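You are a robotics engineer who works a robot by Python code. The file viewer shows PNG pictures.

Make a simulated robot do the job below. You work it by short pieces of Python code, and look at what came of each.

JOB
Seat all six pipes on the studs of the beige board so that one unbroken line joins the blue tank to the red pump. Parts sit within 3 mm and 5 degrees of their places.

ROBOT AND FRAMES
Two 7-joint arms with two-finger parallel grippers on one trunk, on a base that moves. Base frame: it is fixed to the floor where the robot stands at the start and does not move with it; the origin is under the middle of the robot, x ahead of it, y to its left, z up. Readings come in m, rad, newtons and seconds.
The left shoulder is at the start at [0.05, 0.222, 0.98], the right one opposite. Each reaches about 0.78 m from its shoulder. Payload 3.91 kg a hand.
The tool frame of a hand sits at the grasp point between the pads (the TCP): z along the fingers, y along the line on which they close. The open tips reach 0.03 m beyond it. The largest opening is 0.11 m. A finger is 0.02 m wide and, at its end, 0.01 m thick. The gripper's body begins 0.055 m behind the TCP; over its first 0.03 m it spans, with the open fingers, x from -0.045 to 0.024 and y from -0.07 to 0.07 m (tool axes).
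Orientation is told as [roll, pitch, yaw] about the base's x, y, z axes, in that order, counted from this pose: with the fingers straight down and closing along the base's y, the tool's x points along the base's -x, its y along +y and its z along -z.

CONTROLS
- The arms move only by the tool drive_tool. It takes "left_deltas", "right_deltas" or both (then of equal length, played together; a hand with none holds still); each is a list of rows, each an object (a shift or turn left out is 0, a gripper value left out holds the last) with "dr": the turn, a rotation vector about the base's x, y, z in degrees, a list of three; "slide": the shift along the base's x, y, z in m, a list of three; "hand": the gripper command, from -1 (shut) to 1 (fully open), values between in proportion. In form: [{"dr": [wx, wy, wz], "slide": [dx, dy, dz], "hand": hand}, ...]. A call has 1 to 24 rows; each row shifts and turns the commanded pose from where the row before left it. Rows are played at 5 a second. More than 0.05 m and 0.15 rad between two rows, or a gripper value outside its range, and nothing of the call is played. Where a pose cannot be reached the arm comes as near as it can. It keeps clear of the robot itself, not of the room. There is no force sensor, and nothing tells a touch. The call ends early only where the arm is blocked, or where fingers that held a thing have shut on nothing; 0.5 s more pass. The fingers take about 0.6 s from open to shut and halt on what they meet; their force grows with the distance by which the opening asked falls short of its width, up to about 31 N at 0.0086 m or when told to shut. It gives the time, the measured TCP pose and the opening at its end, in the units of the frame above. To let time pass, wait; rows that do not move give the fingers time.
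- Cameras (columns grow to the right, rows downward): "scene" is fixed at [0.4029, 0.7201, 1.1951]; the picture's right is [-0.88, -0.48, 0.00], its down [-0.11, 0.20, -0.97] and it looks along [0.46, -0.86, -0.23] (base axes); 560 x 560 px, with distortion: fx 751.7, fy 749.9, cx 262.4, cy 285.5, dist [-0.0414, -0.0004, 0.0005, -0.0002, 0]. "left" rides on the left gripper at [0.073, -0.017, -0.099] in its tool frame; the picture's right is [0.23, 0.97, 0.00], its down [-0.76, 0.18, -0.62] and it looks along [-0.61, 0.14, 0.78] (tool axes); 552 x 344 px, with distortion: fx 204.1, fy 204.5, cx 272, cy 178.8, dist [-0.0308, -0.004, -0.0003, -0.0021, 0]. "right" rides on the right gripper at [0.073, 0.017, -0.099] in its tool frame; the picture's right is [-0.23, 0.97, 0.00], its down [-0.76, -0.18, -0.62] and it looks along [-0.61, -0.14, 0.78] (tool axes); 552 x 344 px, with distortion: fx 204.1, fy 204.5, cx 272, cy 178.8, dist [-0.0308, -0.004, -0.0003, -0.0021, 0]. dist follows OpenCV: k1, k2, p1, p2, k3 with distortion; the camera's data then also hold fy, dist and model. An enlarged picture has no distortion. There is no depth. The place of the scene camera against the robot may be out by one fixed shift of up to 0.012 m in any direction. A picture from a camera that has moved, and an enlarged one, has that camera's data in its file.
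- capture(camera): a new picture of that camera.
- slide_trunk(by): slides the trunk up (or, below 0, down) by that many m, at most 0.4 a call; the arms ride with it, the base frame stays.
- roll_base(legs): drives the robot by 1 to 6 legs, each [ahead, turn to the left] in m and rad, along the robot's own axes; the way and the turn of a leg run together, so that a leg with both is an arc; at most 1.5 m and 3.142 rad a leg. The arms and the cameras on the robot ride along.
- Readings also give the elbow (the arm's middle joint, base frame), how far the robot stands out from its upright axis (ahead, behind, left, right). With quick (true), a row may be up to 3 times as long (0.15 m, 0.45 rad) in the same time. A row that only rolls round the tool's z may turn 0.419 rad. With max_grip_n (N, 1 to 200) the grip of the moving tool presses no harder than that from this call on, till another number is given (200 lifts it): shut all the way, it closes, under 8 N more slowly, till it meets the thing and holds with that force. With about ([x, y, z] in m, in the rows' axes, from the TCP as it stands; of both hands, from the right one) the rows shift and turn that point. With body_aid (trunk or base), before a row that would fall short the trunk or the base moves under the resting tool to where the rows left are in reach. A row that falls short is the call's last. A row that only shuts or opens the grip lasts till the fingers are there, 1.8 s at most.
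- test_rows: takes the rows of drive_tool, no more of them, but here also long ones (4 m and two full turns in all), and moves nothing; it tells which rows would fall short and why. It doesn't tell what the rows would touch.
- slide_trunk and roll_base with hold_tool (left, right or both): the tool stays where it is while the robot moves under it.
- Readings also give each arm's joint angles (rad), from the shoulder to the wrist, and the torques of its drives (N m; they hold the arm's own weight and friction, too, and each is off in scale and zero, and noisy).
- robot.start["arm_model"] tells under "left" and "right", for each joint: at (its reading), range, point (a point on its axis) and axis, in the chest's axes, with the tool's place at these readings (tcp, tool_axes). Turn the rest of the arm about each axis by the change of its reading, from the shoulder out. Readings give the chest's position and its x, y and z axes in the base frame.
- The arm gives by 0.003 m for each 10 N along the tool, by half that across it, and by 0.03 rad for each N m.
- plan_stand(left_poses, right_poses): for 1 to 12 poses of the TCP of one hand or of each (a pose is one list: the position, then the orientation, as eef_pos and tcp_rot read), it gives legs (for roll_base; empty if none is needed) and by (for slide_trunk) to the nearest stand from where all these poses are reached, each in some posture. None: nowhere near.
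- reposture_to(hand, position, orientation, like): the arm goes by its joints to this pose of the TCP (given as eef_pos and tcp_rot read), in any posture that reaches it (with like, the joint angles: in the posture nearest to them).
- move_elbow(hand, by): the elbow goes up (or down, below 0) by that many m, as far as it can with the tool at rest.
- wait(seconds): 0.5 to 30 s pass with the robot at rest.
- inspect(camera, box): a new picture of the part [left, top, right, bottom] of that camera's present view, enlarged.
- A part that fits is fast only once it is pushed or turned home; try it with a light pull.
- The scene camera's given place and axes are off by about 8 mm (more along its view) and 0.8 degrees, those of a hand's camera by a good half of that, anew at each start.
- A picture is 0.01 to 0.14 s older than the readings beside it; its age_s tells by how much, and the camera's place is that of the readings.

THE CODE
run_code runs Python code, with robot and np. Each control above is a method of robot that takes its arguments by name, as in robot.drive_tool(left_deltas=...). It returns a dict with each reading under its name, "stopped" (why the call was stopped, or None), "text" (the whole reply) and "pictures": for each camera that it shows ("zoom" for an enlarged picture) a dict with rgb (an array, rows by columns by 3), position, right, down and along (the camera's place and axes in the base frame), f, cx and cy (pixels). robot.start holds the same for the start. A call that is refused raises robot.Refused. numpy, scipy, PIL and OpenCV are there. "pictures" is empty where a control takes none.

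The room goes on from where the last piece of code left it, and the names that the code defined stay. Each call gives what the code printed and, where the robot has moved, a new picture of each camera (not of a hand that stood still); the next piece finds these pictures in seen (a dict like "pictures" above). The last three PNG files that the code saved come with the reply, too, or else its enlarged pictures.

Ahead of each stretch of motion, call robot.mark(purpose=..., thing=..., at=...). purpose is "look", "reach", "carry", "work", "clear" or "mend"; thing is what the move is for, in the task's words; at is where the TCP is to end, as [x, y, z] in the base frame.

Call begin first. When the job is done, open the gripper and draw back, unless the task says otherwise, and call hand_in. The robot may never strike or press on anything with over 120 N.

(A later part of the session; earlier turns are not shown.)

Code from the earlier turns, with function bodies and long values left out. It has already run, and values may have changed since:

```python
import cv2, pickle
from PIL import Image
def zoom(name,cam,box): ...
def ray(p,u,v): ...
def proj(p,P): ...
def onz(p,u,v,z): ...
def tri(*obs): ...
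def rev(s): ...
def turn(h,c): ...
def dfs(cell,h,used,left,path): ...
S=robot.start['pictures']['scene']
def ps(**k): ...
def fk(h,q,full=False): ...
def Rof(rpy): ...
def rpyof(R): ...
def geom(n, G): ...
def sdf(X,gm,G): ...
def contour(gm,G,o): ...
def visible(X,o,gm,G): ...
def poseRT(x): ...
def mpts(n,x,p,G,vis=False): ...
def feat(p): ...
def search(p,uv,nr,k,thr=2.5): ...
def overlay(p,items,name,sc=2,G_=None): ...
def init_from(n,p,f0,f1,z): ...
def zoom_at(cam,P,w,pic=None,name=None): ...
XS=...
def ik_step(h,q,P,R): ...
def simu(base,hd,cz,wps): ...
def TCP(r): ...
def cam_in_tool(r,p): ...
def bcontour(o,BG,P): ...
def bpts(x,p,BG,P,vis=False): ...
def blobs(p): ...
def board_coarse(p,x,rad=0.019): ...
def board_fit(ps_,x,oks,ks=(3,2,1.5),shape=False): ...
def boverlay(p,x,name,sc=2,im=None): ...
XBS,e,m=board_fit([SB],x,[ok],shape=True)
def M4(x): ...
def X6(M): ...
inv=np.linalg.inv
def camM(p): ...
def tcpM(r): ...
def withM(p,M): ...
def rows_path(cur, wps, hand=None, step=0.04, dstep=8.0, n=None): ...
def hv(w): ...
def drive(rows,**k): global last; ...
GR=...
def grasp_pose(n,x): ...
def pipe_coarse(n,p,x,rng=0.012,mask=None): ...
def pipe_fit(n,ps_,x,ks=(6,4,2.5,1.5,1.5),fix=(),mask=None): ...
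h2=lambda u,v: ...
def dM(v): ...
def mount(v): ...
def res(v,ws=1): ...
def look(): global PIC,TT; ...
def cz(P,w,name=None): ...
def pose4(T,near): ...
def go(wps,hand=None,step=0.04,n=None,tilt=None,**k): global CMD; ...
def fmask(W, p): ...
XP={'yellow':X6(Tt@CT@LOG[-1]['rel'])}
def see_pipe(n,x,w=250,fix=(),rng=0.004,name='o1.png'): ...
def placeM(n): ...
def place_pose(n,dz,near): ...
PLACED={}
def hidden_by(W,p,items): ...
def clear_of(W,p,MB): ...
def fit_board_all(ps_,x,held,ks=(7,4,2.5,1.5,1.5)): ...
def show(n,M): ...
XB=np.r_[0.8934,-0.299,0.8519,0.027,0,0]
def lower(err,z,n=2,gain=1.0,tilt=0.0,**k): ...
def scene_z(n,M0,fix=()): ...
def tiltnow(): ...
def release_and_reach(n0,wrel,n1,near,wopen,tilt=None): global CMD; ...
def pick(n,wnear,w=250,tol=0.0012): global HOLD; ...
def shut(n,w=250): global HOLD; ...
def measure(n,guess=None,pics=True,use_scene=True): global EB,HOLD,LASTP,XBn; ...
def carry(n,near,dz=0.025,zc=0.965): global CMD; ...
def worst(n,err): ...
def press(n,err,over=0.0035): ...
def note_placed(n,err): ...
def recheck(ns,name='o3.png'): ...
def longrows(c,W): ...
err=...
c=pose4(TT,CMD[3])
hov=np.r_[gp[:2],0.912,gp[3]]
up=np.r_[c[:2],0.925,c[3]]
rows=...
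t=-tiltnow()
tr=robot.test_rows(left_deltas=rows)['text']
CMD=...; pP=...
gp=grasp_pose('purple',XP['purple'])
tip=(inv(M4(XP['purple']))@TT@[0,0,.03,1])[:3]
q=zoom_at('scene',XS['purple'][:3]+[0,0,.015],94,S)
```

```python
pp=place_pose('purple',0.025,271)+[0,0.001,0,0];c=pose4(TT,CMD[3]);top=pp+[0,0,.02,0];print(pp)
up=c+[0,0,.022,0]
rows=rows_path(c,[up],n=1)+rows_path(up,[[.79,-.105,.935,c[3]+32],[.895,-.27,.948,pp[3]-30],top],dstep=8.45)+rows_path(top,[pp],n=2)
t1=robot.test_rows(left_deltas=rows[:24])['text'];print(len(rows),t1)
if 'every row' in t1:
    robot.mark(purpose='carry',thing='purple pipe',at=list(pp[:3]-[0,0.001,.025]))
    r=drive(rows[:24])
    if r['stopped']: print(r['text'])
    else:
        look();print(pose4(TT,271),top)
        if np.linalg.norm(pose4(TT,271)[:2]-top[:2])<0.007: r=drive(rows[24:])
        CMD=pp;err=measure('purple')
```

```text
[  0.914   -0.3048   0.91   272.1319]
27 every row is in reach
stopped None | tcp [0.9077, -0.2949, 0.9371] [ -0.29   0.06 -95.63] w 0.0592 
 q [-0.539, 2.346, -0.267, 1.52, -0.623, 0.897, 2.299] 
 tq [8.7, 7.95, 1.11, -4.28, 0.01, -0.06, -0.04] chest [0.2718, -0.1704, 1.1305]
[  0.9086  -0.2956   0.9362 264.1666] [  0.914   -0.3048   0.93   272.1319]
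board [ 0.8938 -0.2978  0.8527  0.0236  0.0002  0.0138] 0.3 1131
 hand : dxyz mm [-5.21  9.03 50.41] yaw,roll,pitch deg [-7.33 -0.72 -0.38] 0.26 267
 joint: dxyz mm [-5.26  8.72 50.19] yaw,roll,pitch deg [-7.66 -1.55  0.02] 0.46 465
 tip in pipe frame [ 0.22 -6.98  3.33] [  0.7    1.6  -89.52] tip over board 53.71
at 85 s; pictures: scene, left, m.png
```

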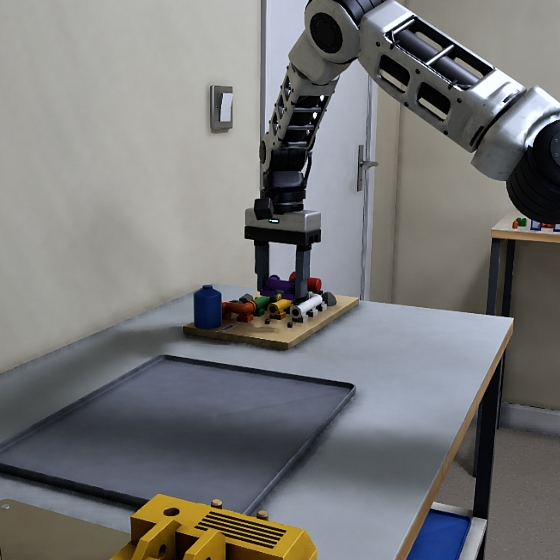

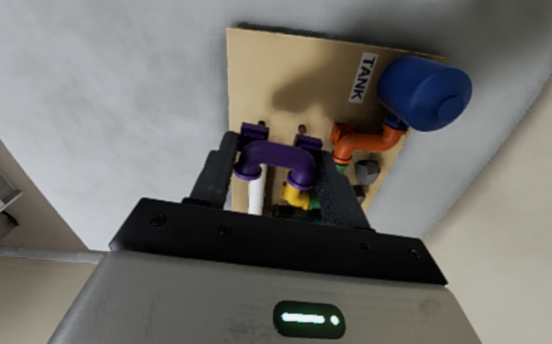

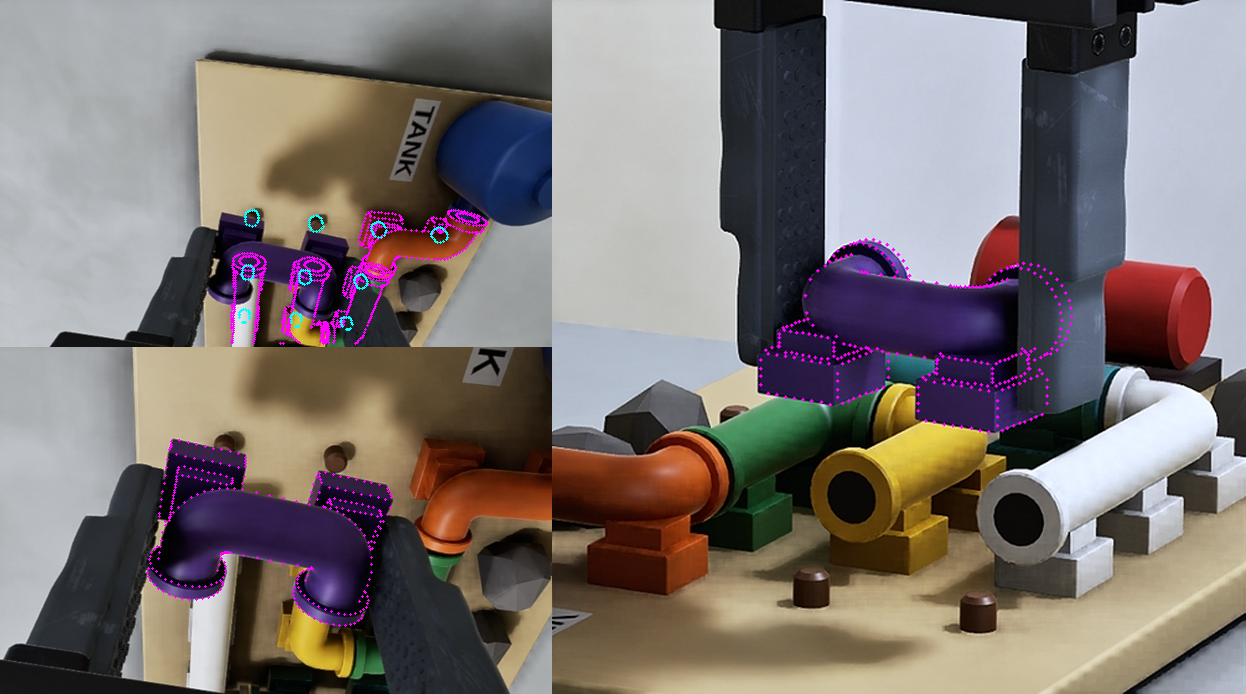

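```python
e2=err.copy();e2[1]-=0.001
lower(e2,0.023,n=3,gain=0.97,tilt=0.4);err=measure('purple');print(worst('purple',err))
```

```text
stopped None | tcp [0.9149, -0.3047, 0.9104] [ -0.06   0.86 -88.24] w 0.0592 
 q [-0.674, 2.356, -0.223, 1.459, -0.576, 0.853, 2.405] 
 tq [9.27, 7.7, 0.73, -4.61, 0.14, 0.03, 0.02] chest [0.2717, -0.1702, 1.1305]
board [ 0.8934 -0.2977  0.8516  0.0241  0.0002  0.0162] 0.28 908
 hand : dxyz mm [ 0.45  0.71 23.2 ] yaw,roll,pitch deg [ 0.05  0.74 -0.64] 0.5 266
 joint: dxyz mm [ 0.48  0.32 23.  ] yaw,roll,pitch deg [-0.3  -0.39  0.02] 0.5 486
 tip in pipe frame [ 0.17 -7.06  3.42] [  0.91   1.02 -89.52] tip over board 26.47
0.0004779304967465377
at 86 s; pictures: scene, left, m.png
```

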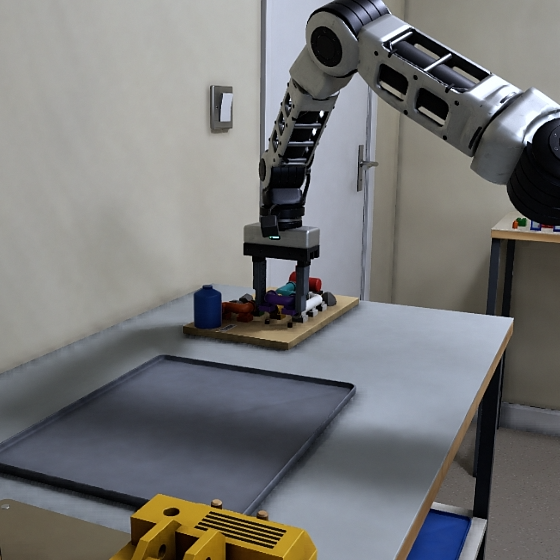

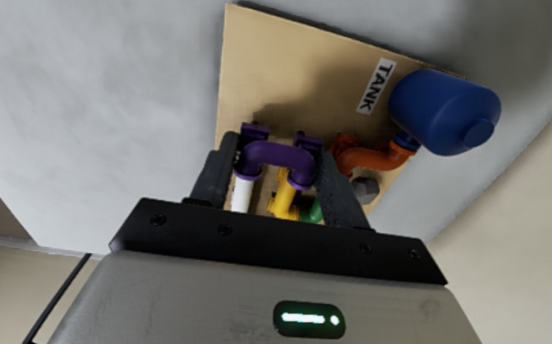

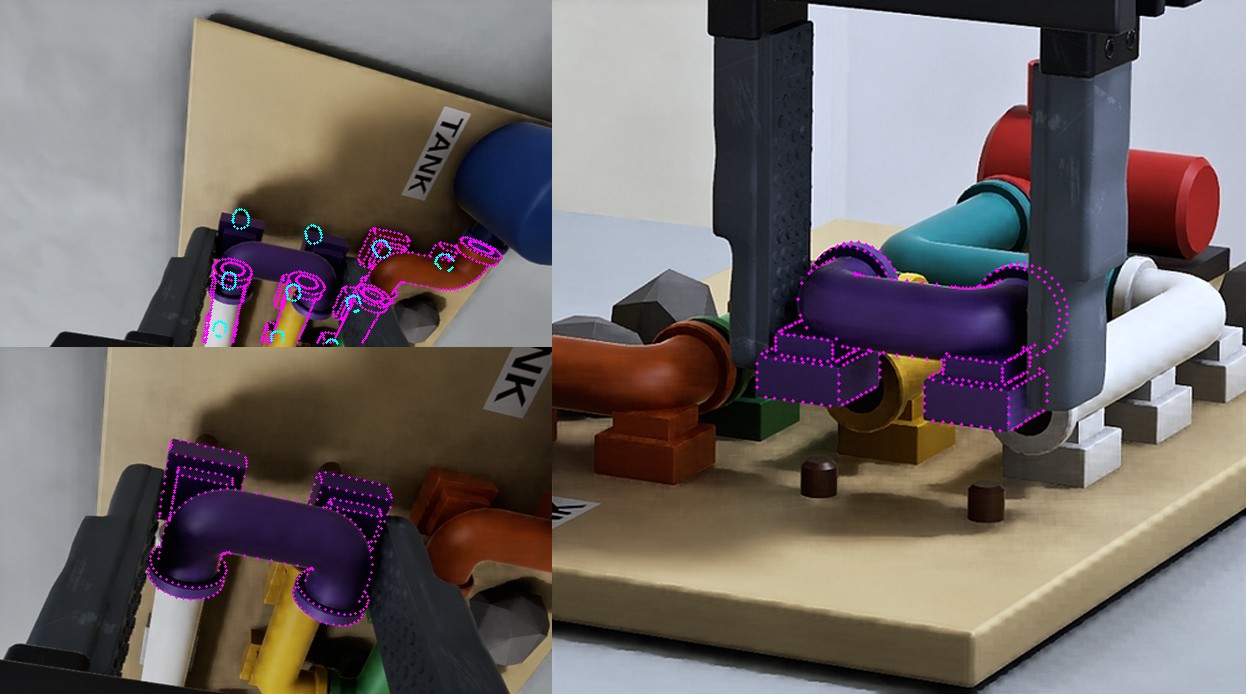

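```python
lower(err,0.0095,n=2,gain=0.0);err=measure('purple');print(worst('purple',err))
if worst('purple',err)<0.0011:
    press('purple',err,0.003);err=measure('purple')
```

```text
stopped None | tcp [0.9149, -0.3034, 0.8967] [  0.     0.74 -88.46] w 0.0592 
 q [-0.712, 2.344, -0.213, 1.456, -0.579, 0.824, 2.4] 
 tq [9.97, 6.9, 0.5, -4.17, 0.04, -0.13, -0.03] chest [0.2719, -0.1703, 1.1305]
board [ 0.8925 -0.2982  0.8519  0.0241 -0.0059  0.0092] 0.28 735
 hand : dxyz mm [ 0.29  2.62 10.99] yaw,roll,pitch deg [-0.91  0.81  1.86] 0.36 257
 joint: dxyz mm [ 0.56  2.18 10.44] yaw,roll,pitch deg [-0.03  0.05  0.15] 0.49 480
 tip in pipe frame [ 0.48 -7.52  2.58] [  0.53   0.82 -89.87] tip over board 13.02
0.0021869529452514533
at 87 s; pictures: scene, left, m.png
```

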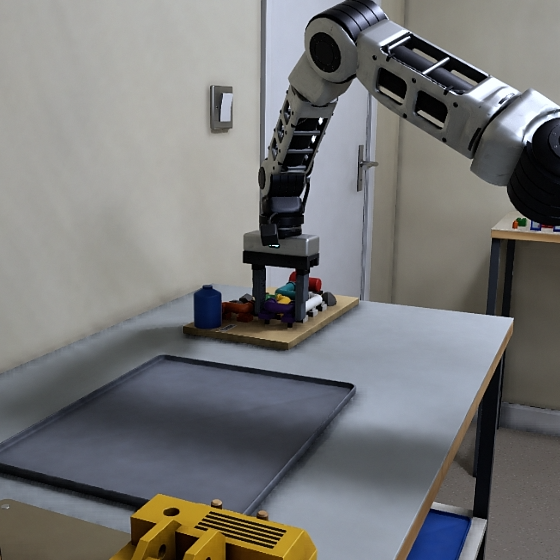

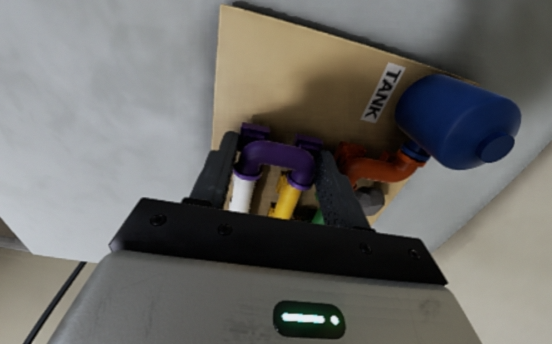

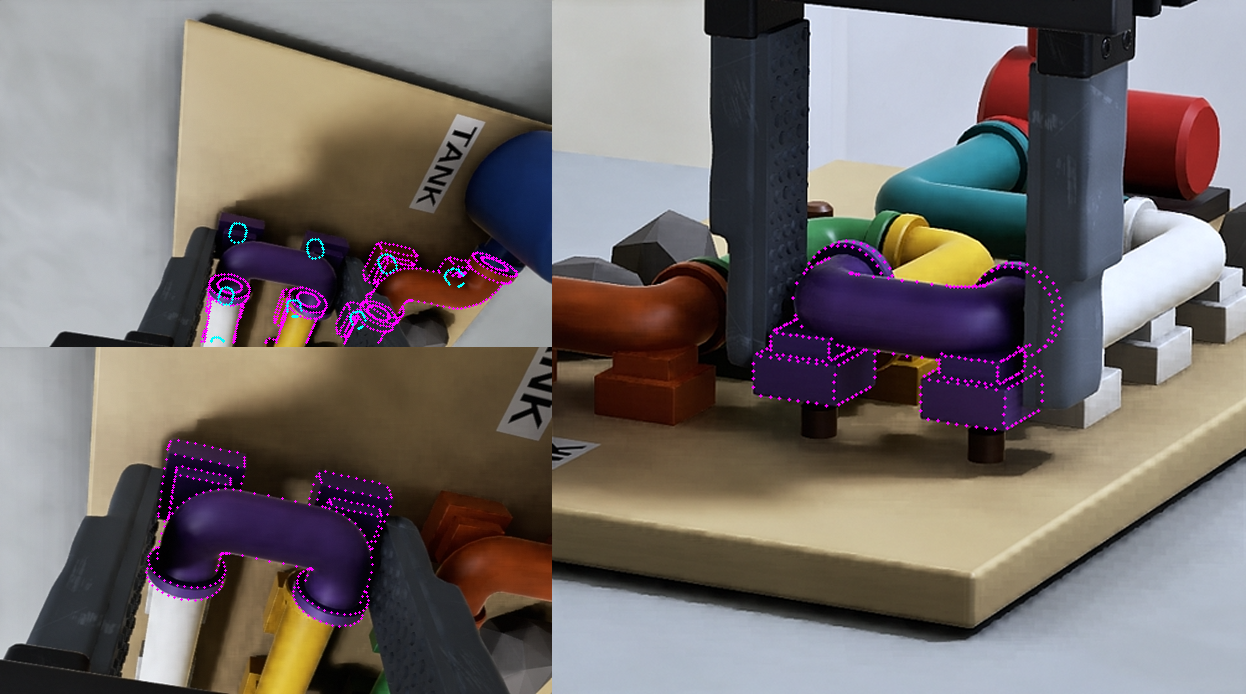

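```python
lower(err,0.009,n=1,gain=0.75);err=measure('purple');print(worst('purple',err))
if worst('purple',err)<0.0011:
    press('purple',err,0.003);err=measure('purple')
```

```text
stopped None | tcp [0.9141, -0.3049, 0.8944] [  0.     0.74 -88.46] w 0.0592 
 q [-0.726, 2.346, -0.202, 1.449, -0.578, 0.822, 2.402] 
 tq [9.49, 7.45, 0.91, -4.27, 0.13, -0.06, 0.0] chest [0.2719, -0.1704, 1.1305]
board [ 0.8932 -0.2979  0.8541  0.0227 -0.0028  0.0106] 0.27 735
 hand : dxyz mm [0.36 0.19 8.59] yaw,roll,pitch deg [-0.99  0.83  1.92] 0.31 264
 joint: dxyz mm [ 1.08 -0.56  7.6 ] yaw,roll,pitch deg [-0.42 -0.33  0.12] 0.5 498
 tip in pipe frame [ 0.13 -7.28  2.94] [  0.71   1.11 -89.47] tip over board 10.59
0.0010791322128081461
stopped None | tcp [0.9133, -0.306, 0.8878] [  0.     0.63 -88.46] w 0.0592 
 q [-0.745, 2.342, -0.197, 1.45, -0.578, 0.805, 2.403] 
 tq [9.88, 7.18, 0.25, -4.09, 0.14, -0.33, 0.01] chest [0.2717, -0.1702, 1.1305]
board [ 0.8935 -0.2973  0.852   0.0241 -0.0008  0.0087] 0.27 727
 hand : dxyz mm [-0.54  0.05  1.33] yaw,roll,pitch deg [-0.84  0.03  1.66] 0.35 262
 joint: dxyz mm [ 0.01 -0.52  0.29] yaw,roll,pitch deg [-0.19 -0.28  0.06] 0.49 497
 tip in pipe frame [ 0.22 -7.27  3.08] [  0.55   0.83 -89.73] tip over board 3.4
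at 89 s; pictures: scene, left, m.png
```

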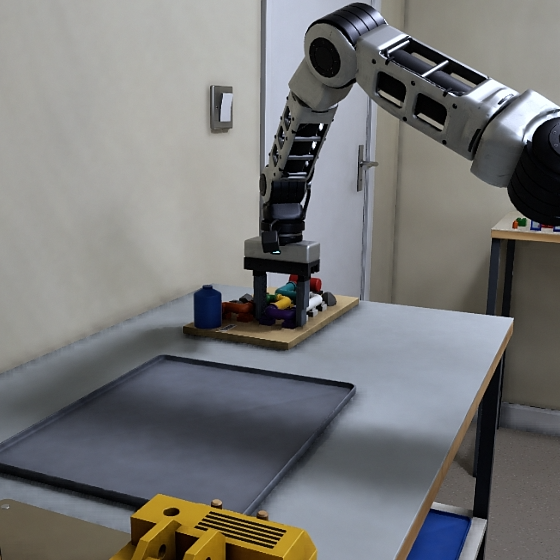

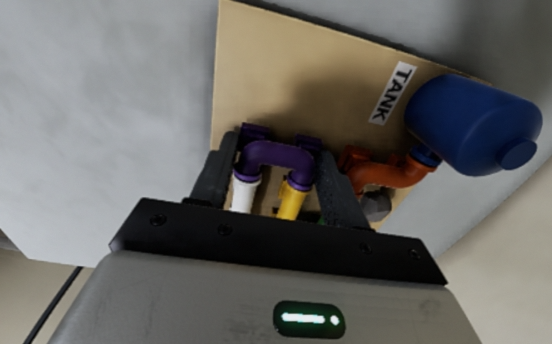

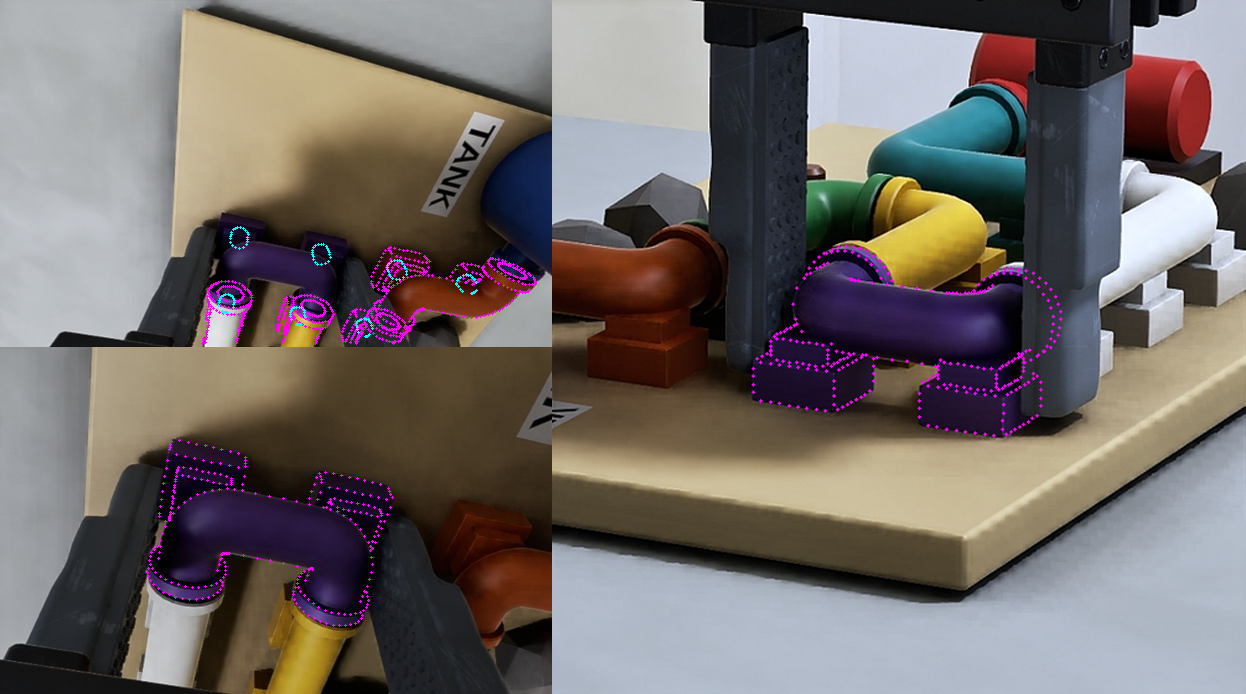

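```python
note_placed('purple',err)
look();c=pose4(TT,271);up=np.r_[c[:2],0.925,c[3]];end=np.r_[0.90,-0.335,1.06,c[3]]
rows=rows_path(c,[up],n=3)+rows_path(up,[end],hand=(1,1.0))
tr=robot.test_rows(left_deltas=rows)['text'];print(tr)
if 'every row' in tr:
    robot.mark(purpose='clear',thing='purple pipe',at=list(end[:3]))
    drive([{'hand':hv(0.067)}]+rows);CMD=end;look()
    pw=cz(M4(XB)[:3,3]+[.065,-.07,0.01],300);Image.fromarray(cv2.resize(pw['rgb'],None,fx=2,fy=2,interpolation=cv2.INTER_CUBIC)).save('o1.png')
    q=zoom_at('scene',(M4(XBS)@[0.06,-0.06,0.012,1])[:3],170,S);Image.fromarray(cv2.resize(q['rgb'],None,fx=2,fy=2,interpolation=cv2.INTER_CUBIC)).save('o2.png')
```

```text
every row is in reach
stopped None | tcp [0.8968, -0.3392, 1.0609] [  0.11   0.63 -88.46] w 0.11 
 q [-0.415, 2.4, -0.059, 1.374, -0.675, 1.276, 2.531] 
 tq [9.66, 7.98, 1.35, -4.68, 0.03, -0.1, -0.1] chest [0.2718, -0.1704, 1.1308]
at 91 s; pictures: scene, left, o1.png, o2.png
```

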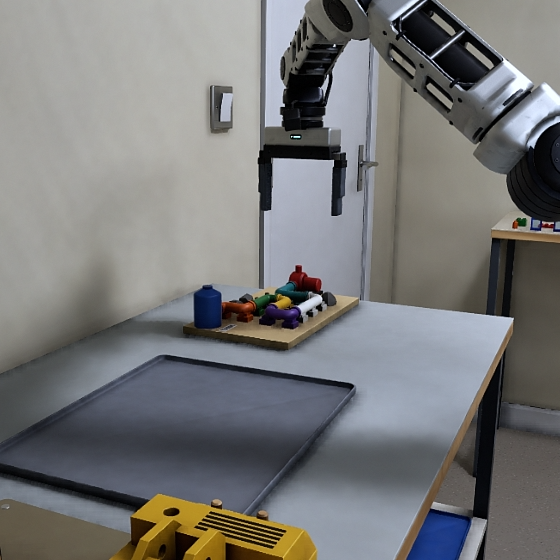

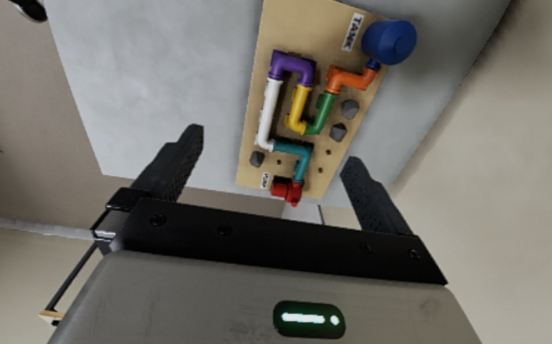

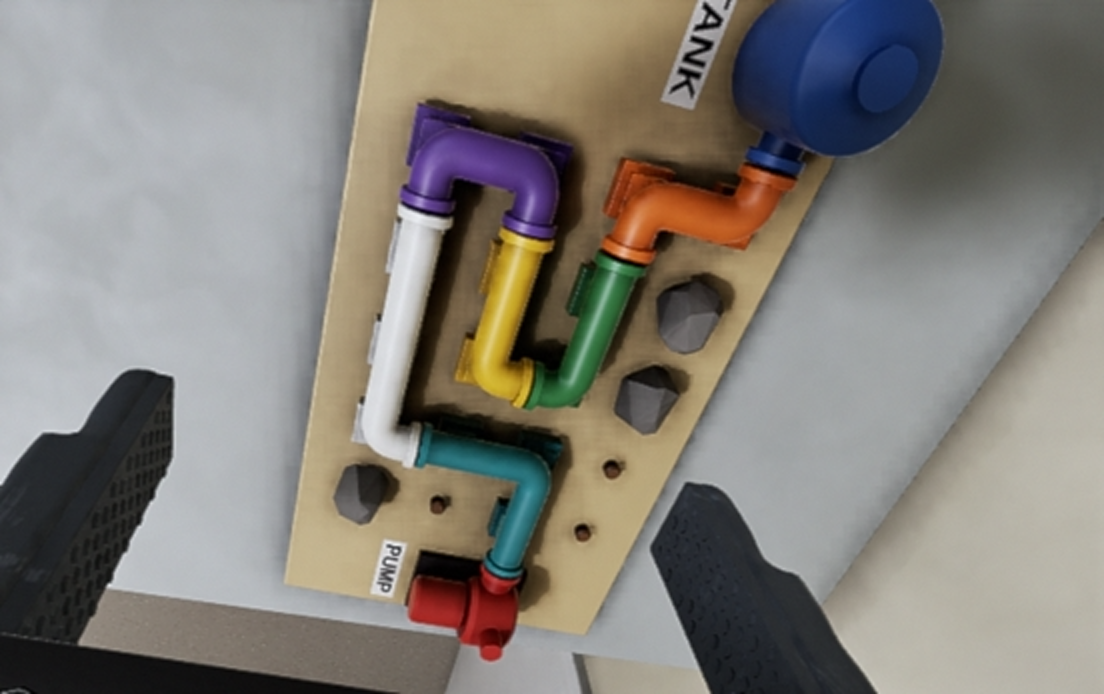

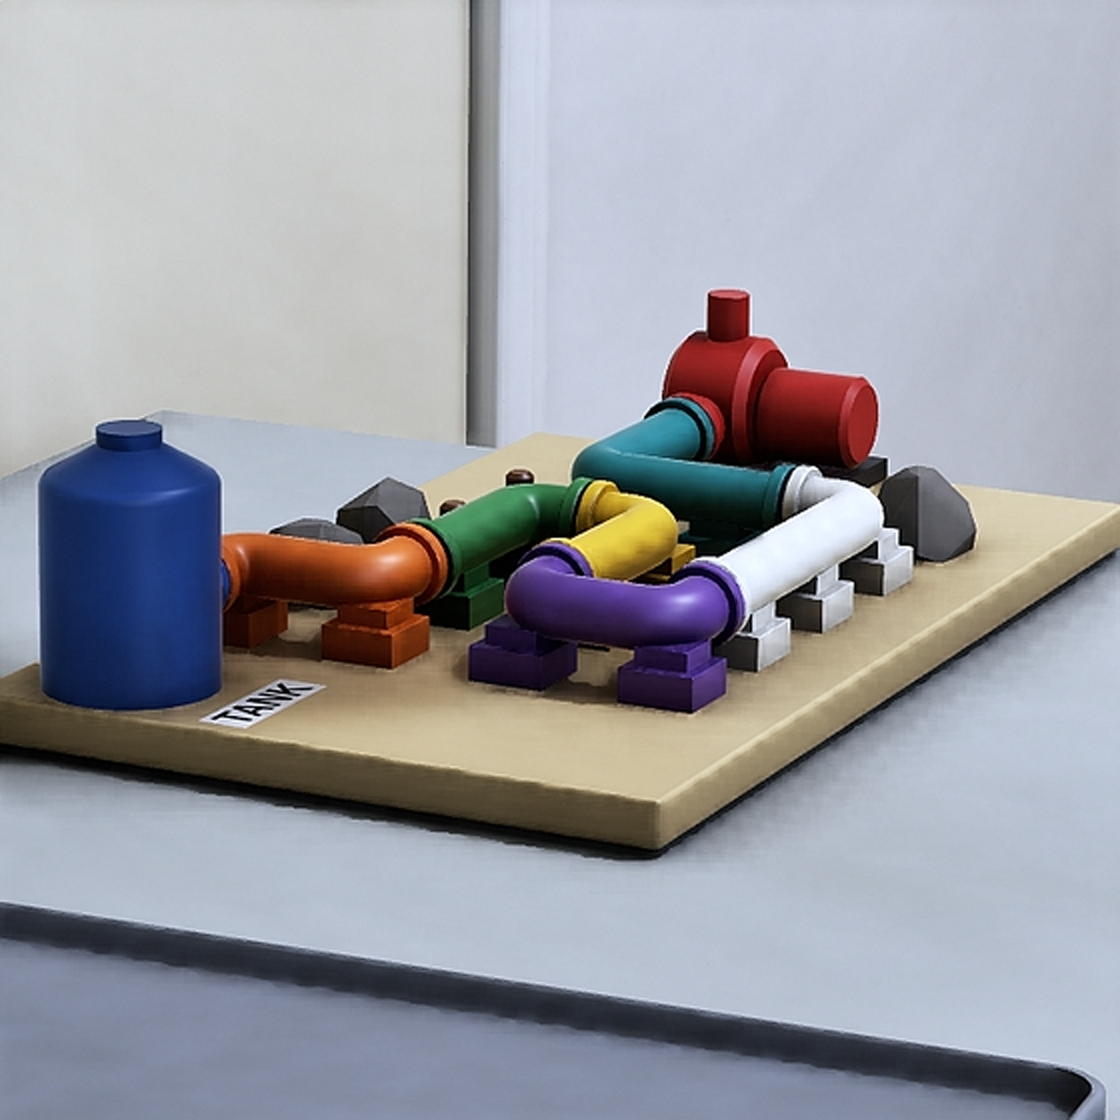

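```python
pw=cz(M4(XB)[:3,3]+[.065,-.07,0.01],250)
XBn,e,m=fit_board_all([pw],XB,[]);MB=M4(XBn);print(XBn,e,m);fin=[]
for n in PLACED:
    q=zoom_at('scene',(M4(XBS)@placeM(n))[:3,3]+[0,0,.012],94,S);q=withM(q,MB@inv(M4(XBS))@camM(q))
    pn=cz((MB@placeM(n))[:3,3]+[0,0,.012],150)
    mk=lambda W,p:fmask(W,p)&hidden_by(W,p,[(k,MB@M) for k,M in PLACED.items() if k!=n])&clear_of(W,p,MB)
    x,e,m=pipe_fit(n,[pn,q],X6(MB@PLACED[n]),mask=mk);print(n,show(n,inv(MB)@M4(x)),e,m);fin.append((n,x))
overlay(pw,fin,'o1.png');
```

```text
[ 0.8938 -0.2979  0.8518  0.026  -0.0022  0.0023] 0.29 1964
yellow dxyz mm [0.42 0.24 0.21] yaw,roll,pitch deg [-0.41  0.12  0.2 ] 0.45 393
teal dxyz mm [-0.26  0.52  0.34] yaw,roll,pitch deg [ 0.11  0.05 -0.27] 0.42 580
green dxyz mm [-0.11 -0.28  0.11] yaw,roll,pitch deg [ 0.09 -0.1  -0.46] 0.36 437
white dxyz mm [ 0.22 -0.3   0.23] yaw,roll,pitch deg [-0.25 -0.07  0.52] 0.26 656
orange dxyz mm [ 0.7  -0.02 -0.04] yaw,roll,pitch deg [ 0.49  0.4  -0.06] 0.49 532
purple dxyz mm [ 0.23 -0.61  0.04] yaw,roll,pitch deg [0.11 0.49 0.18] 0.49 573
at 91 s; pictures: o1.png
```

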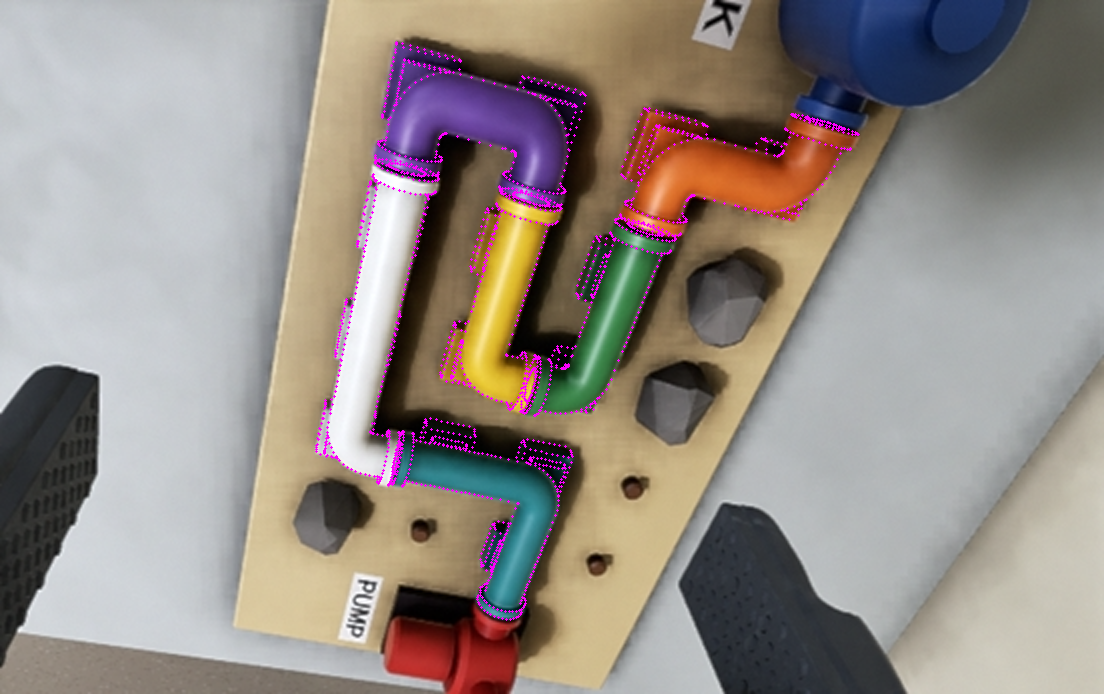

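Request:
hand_in()

```text
Handed in.
```

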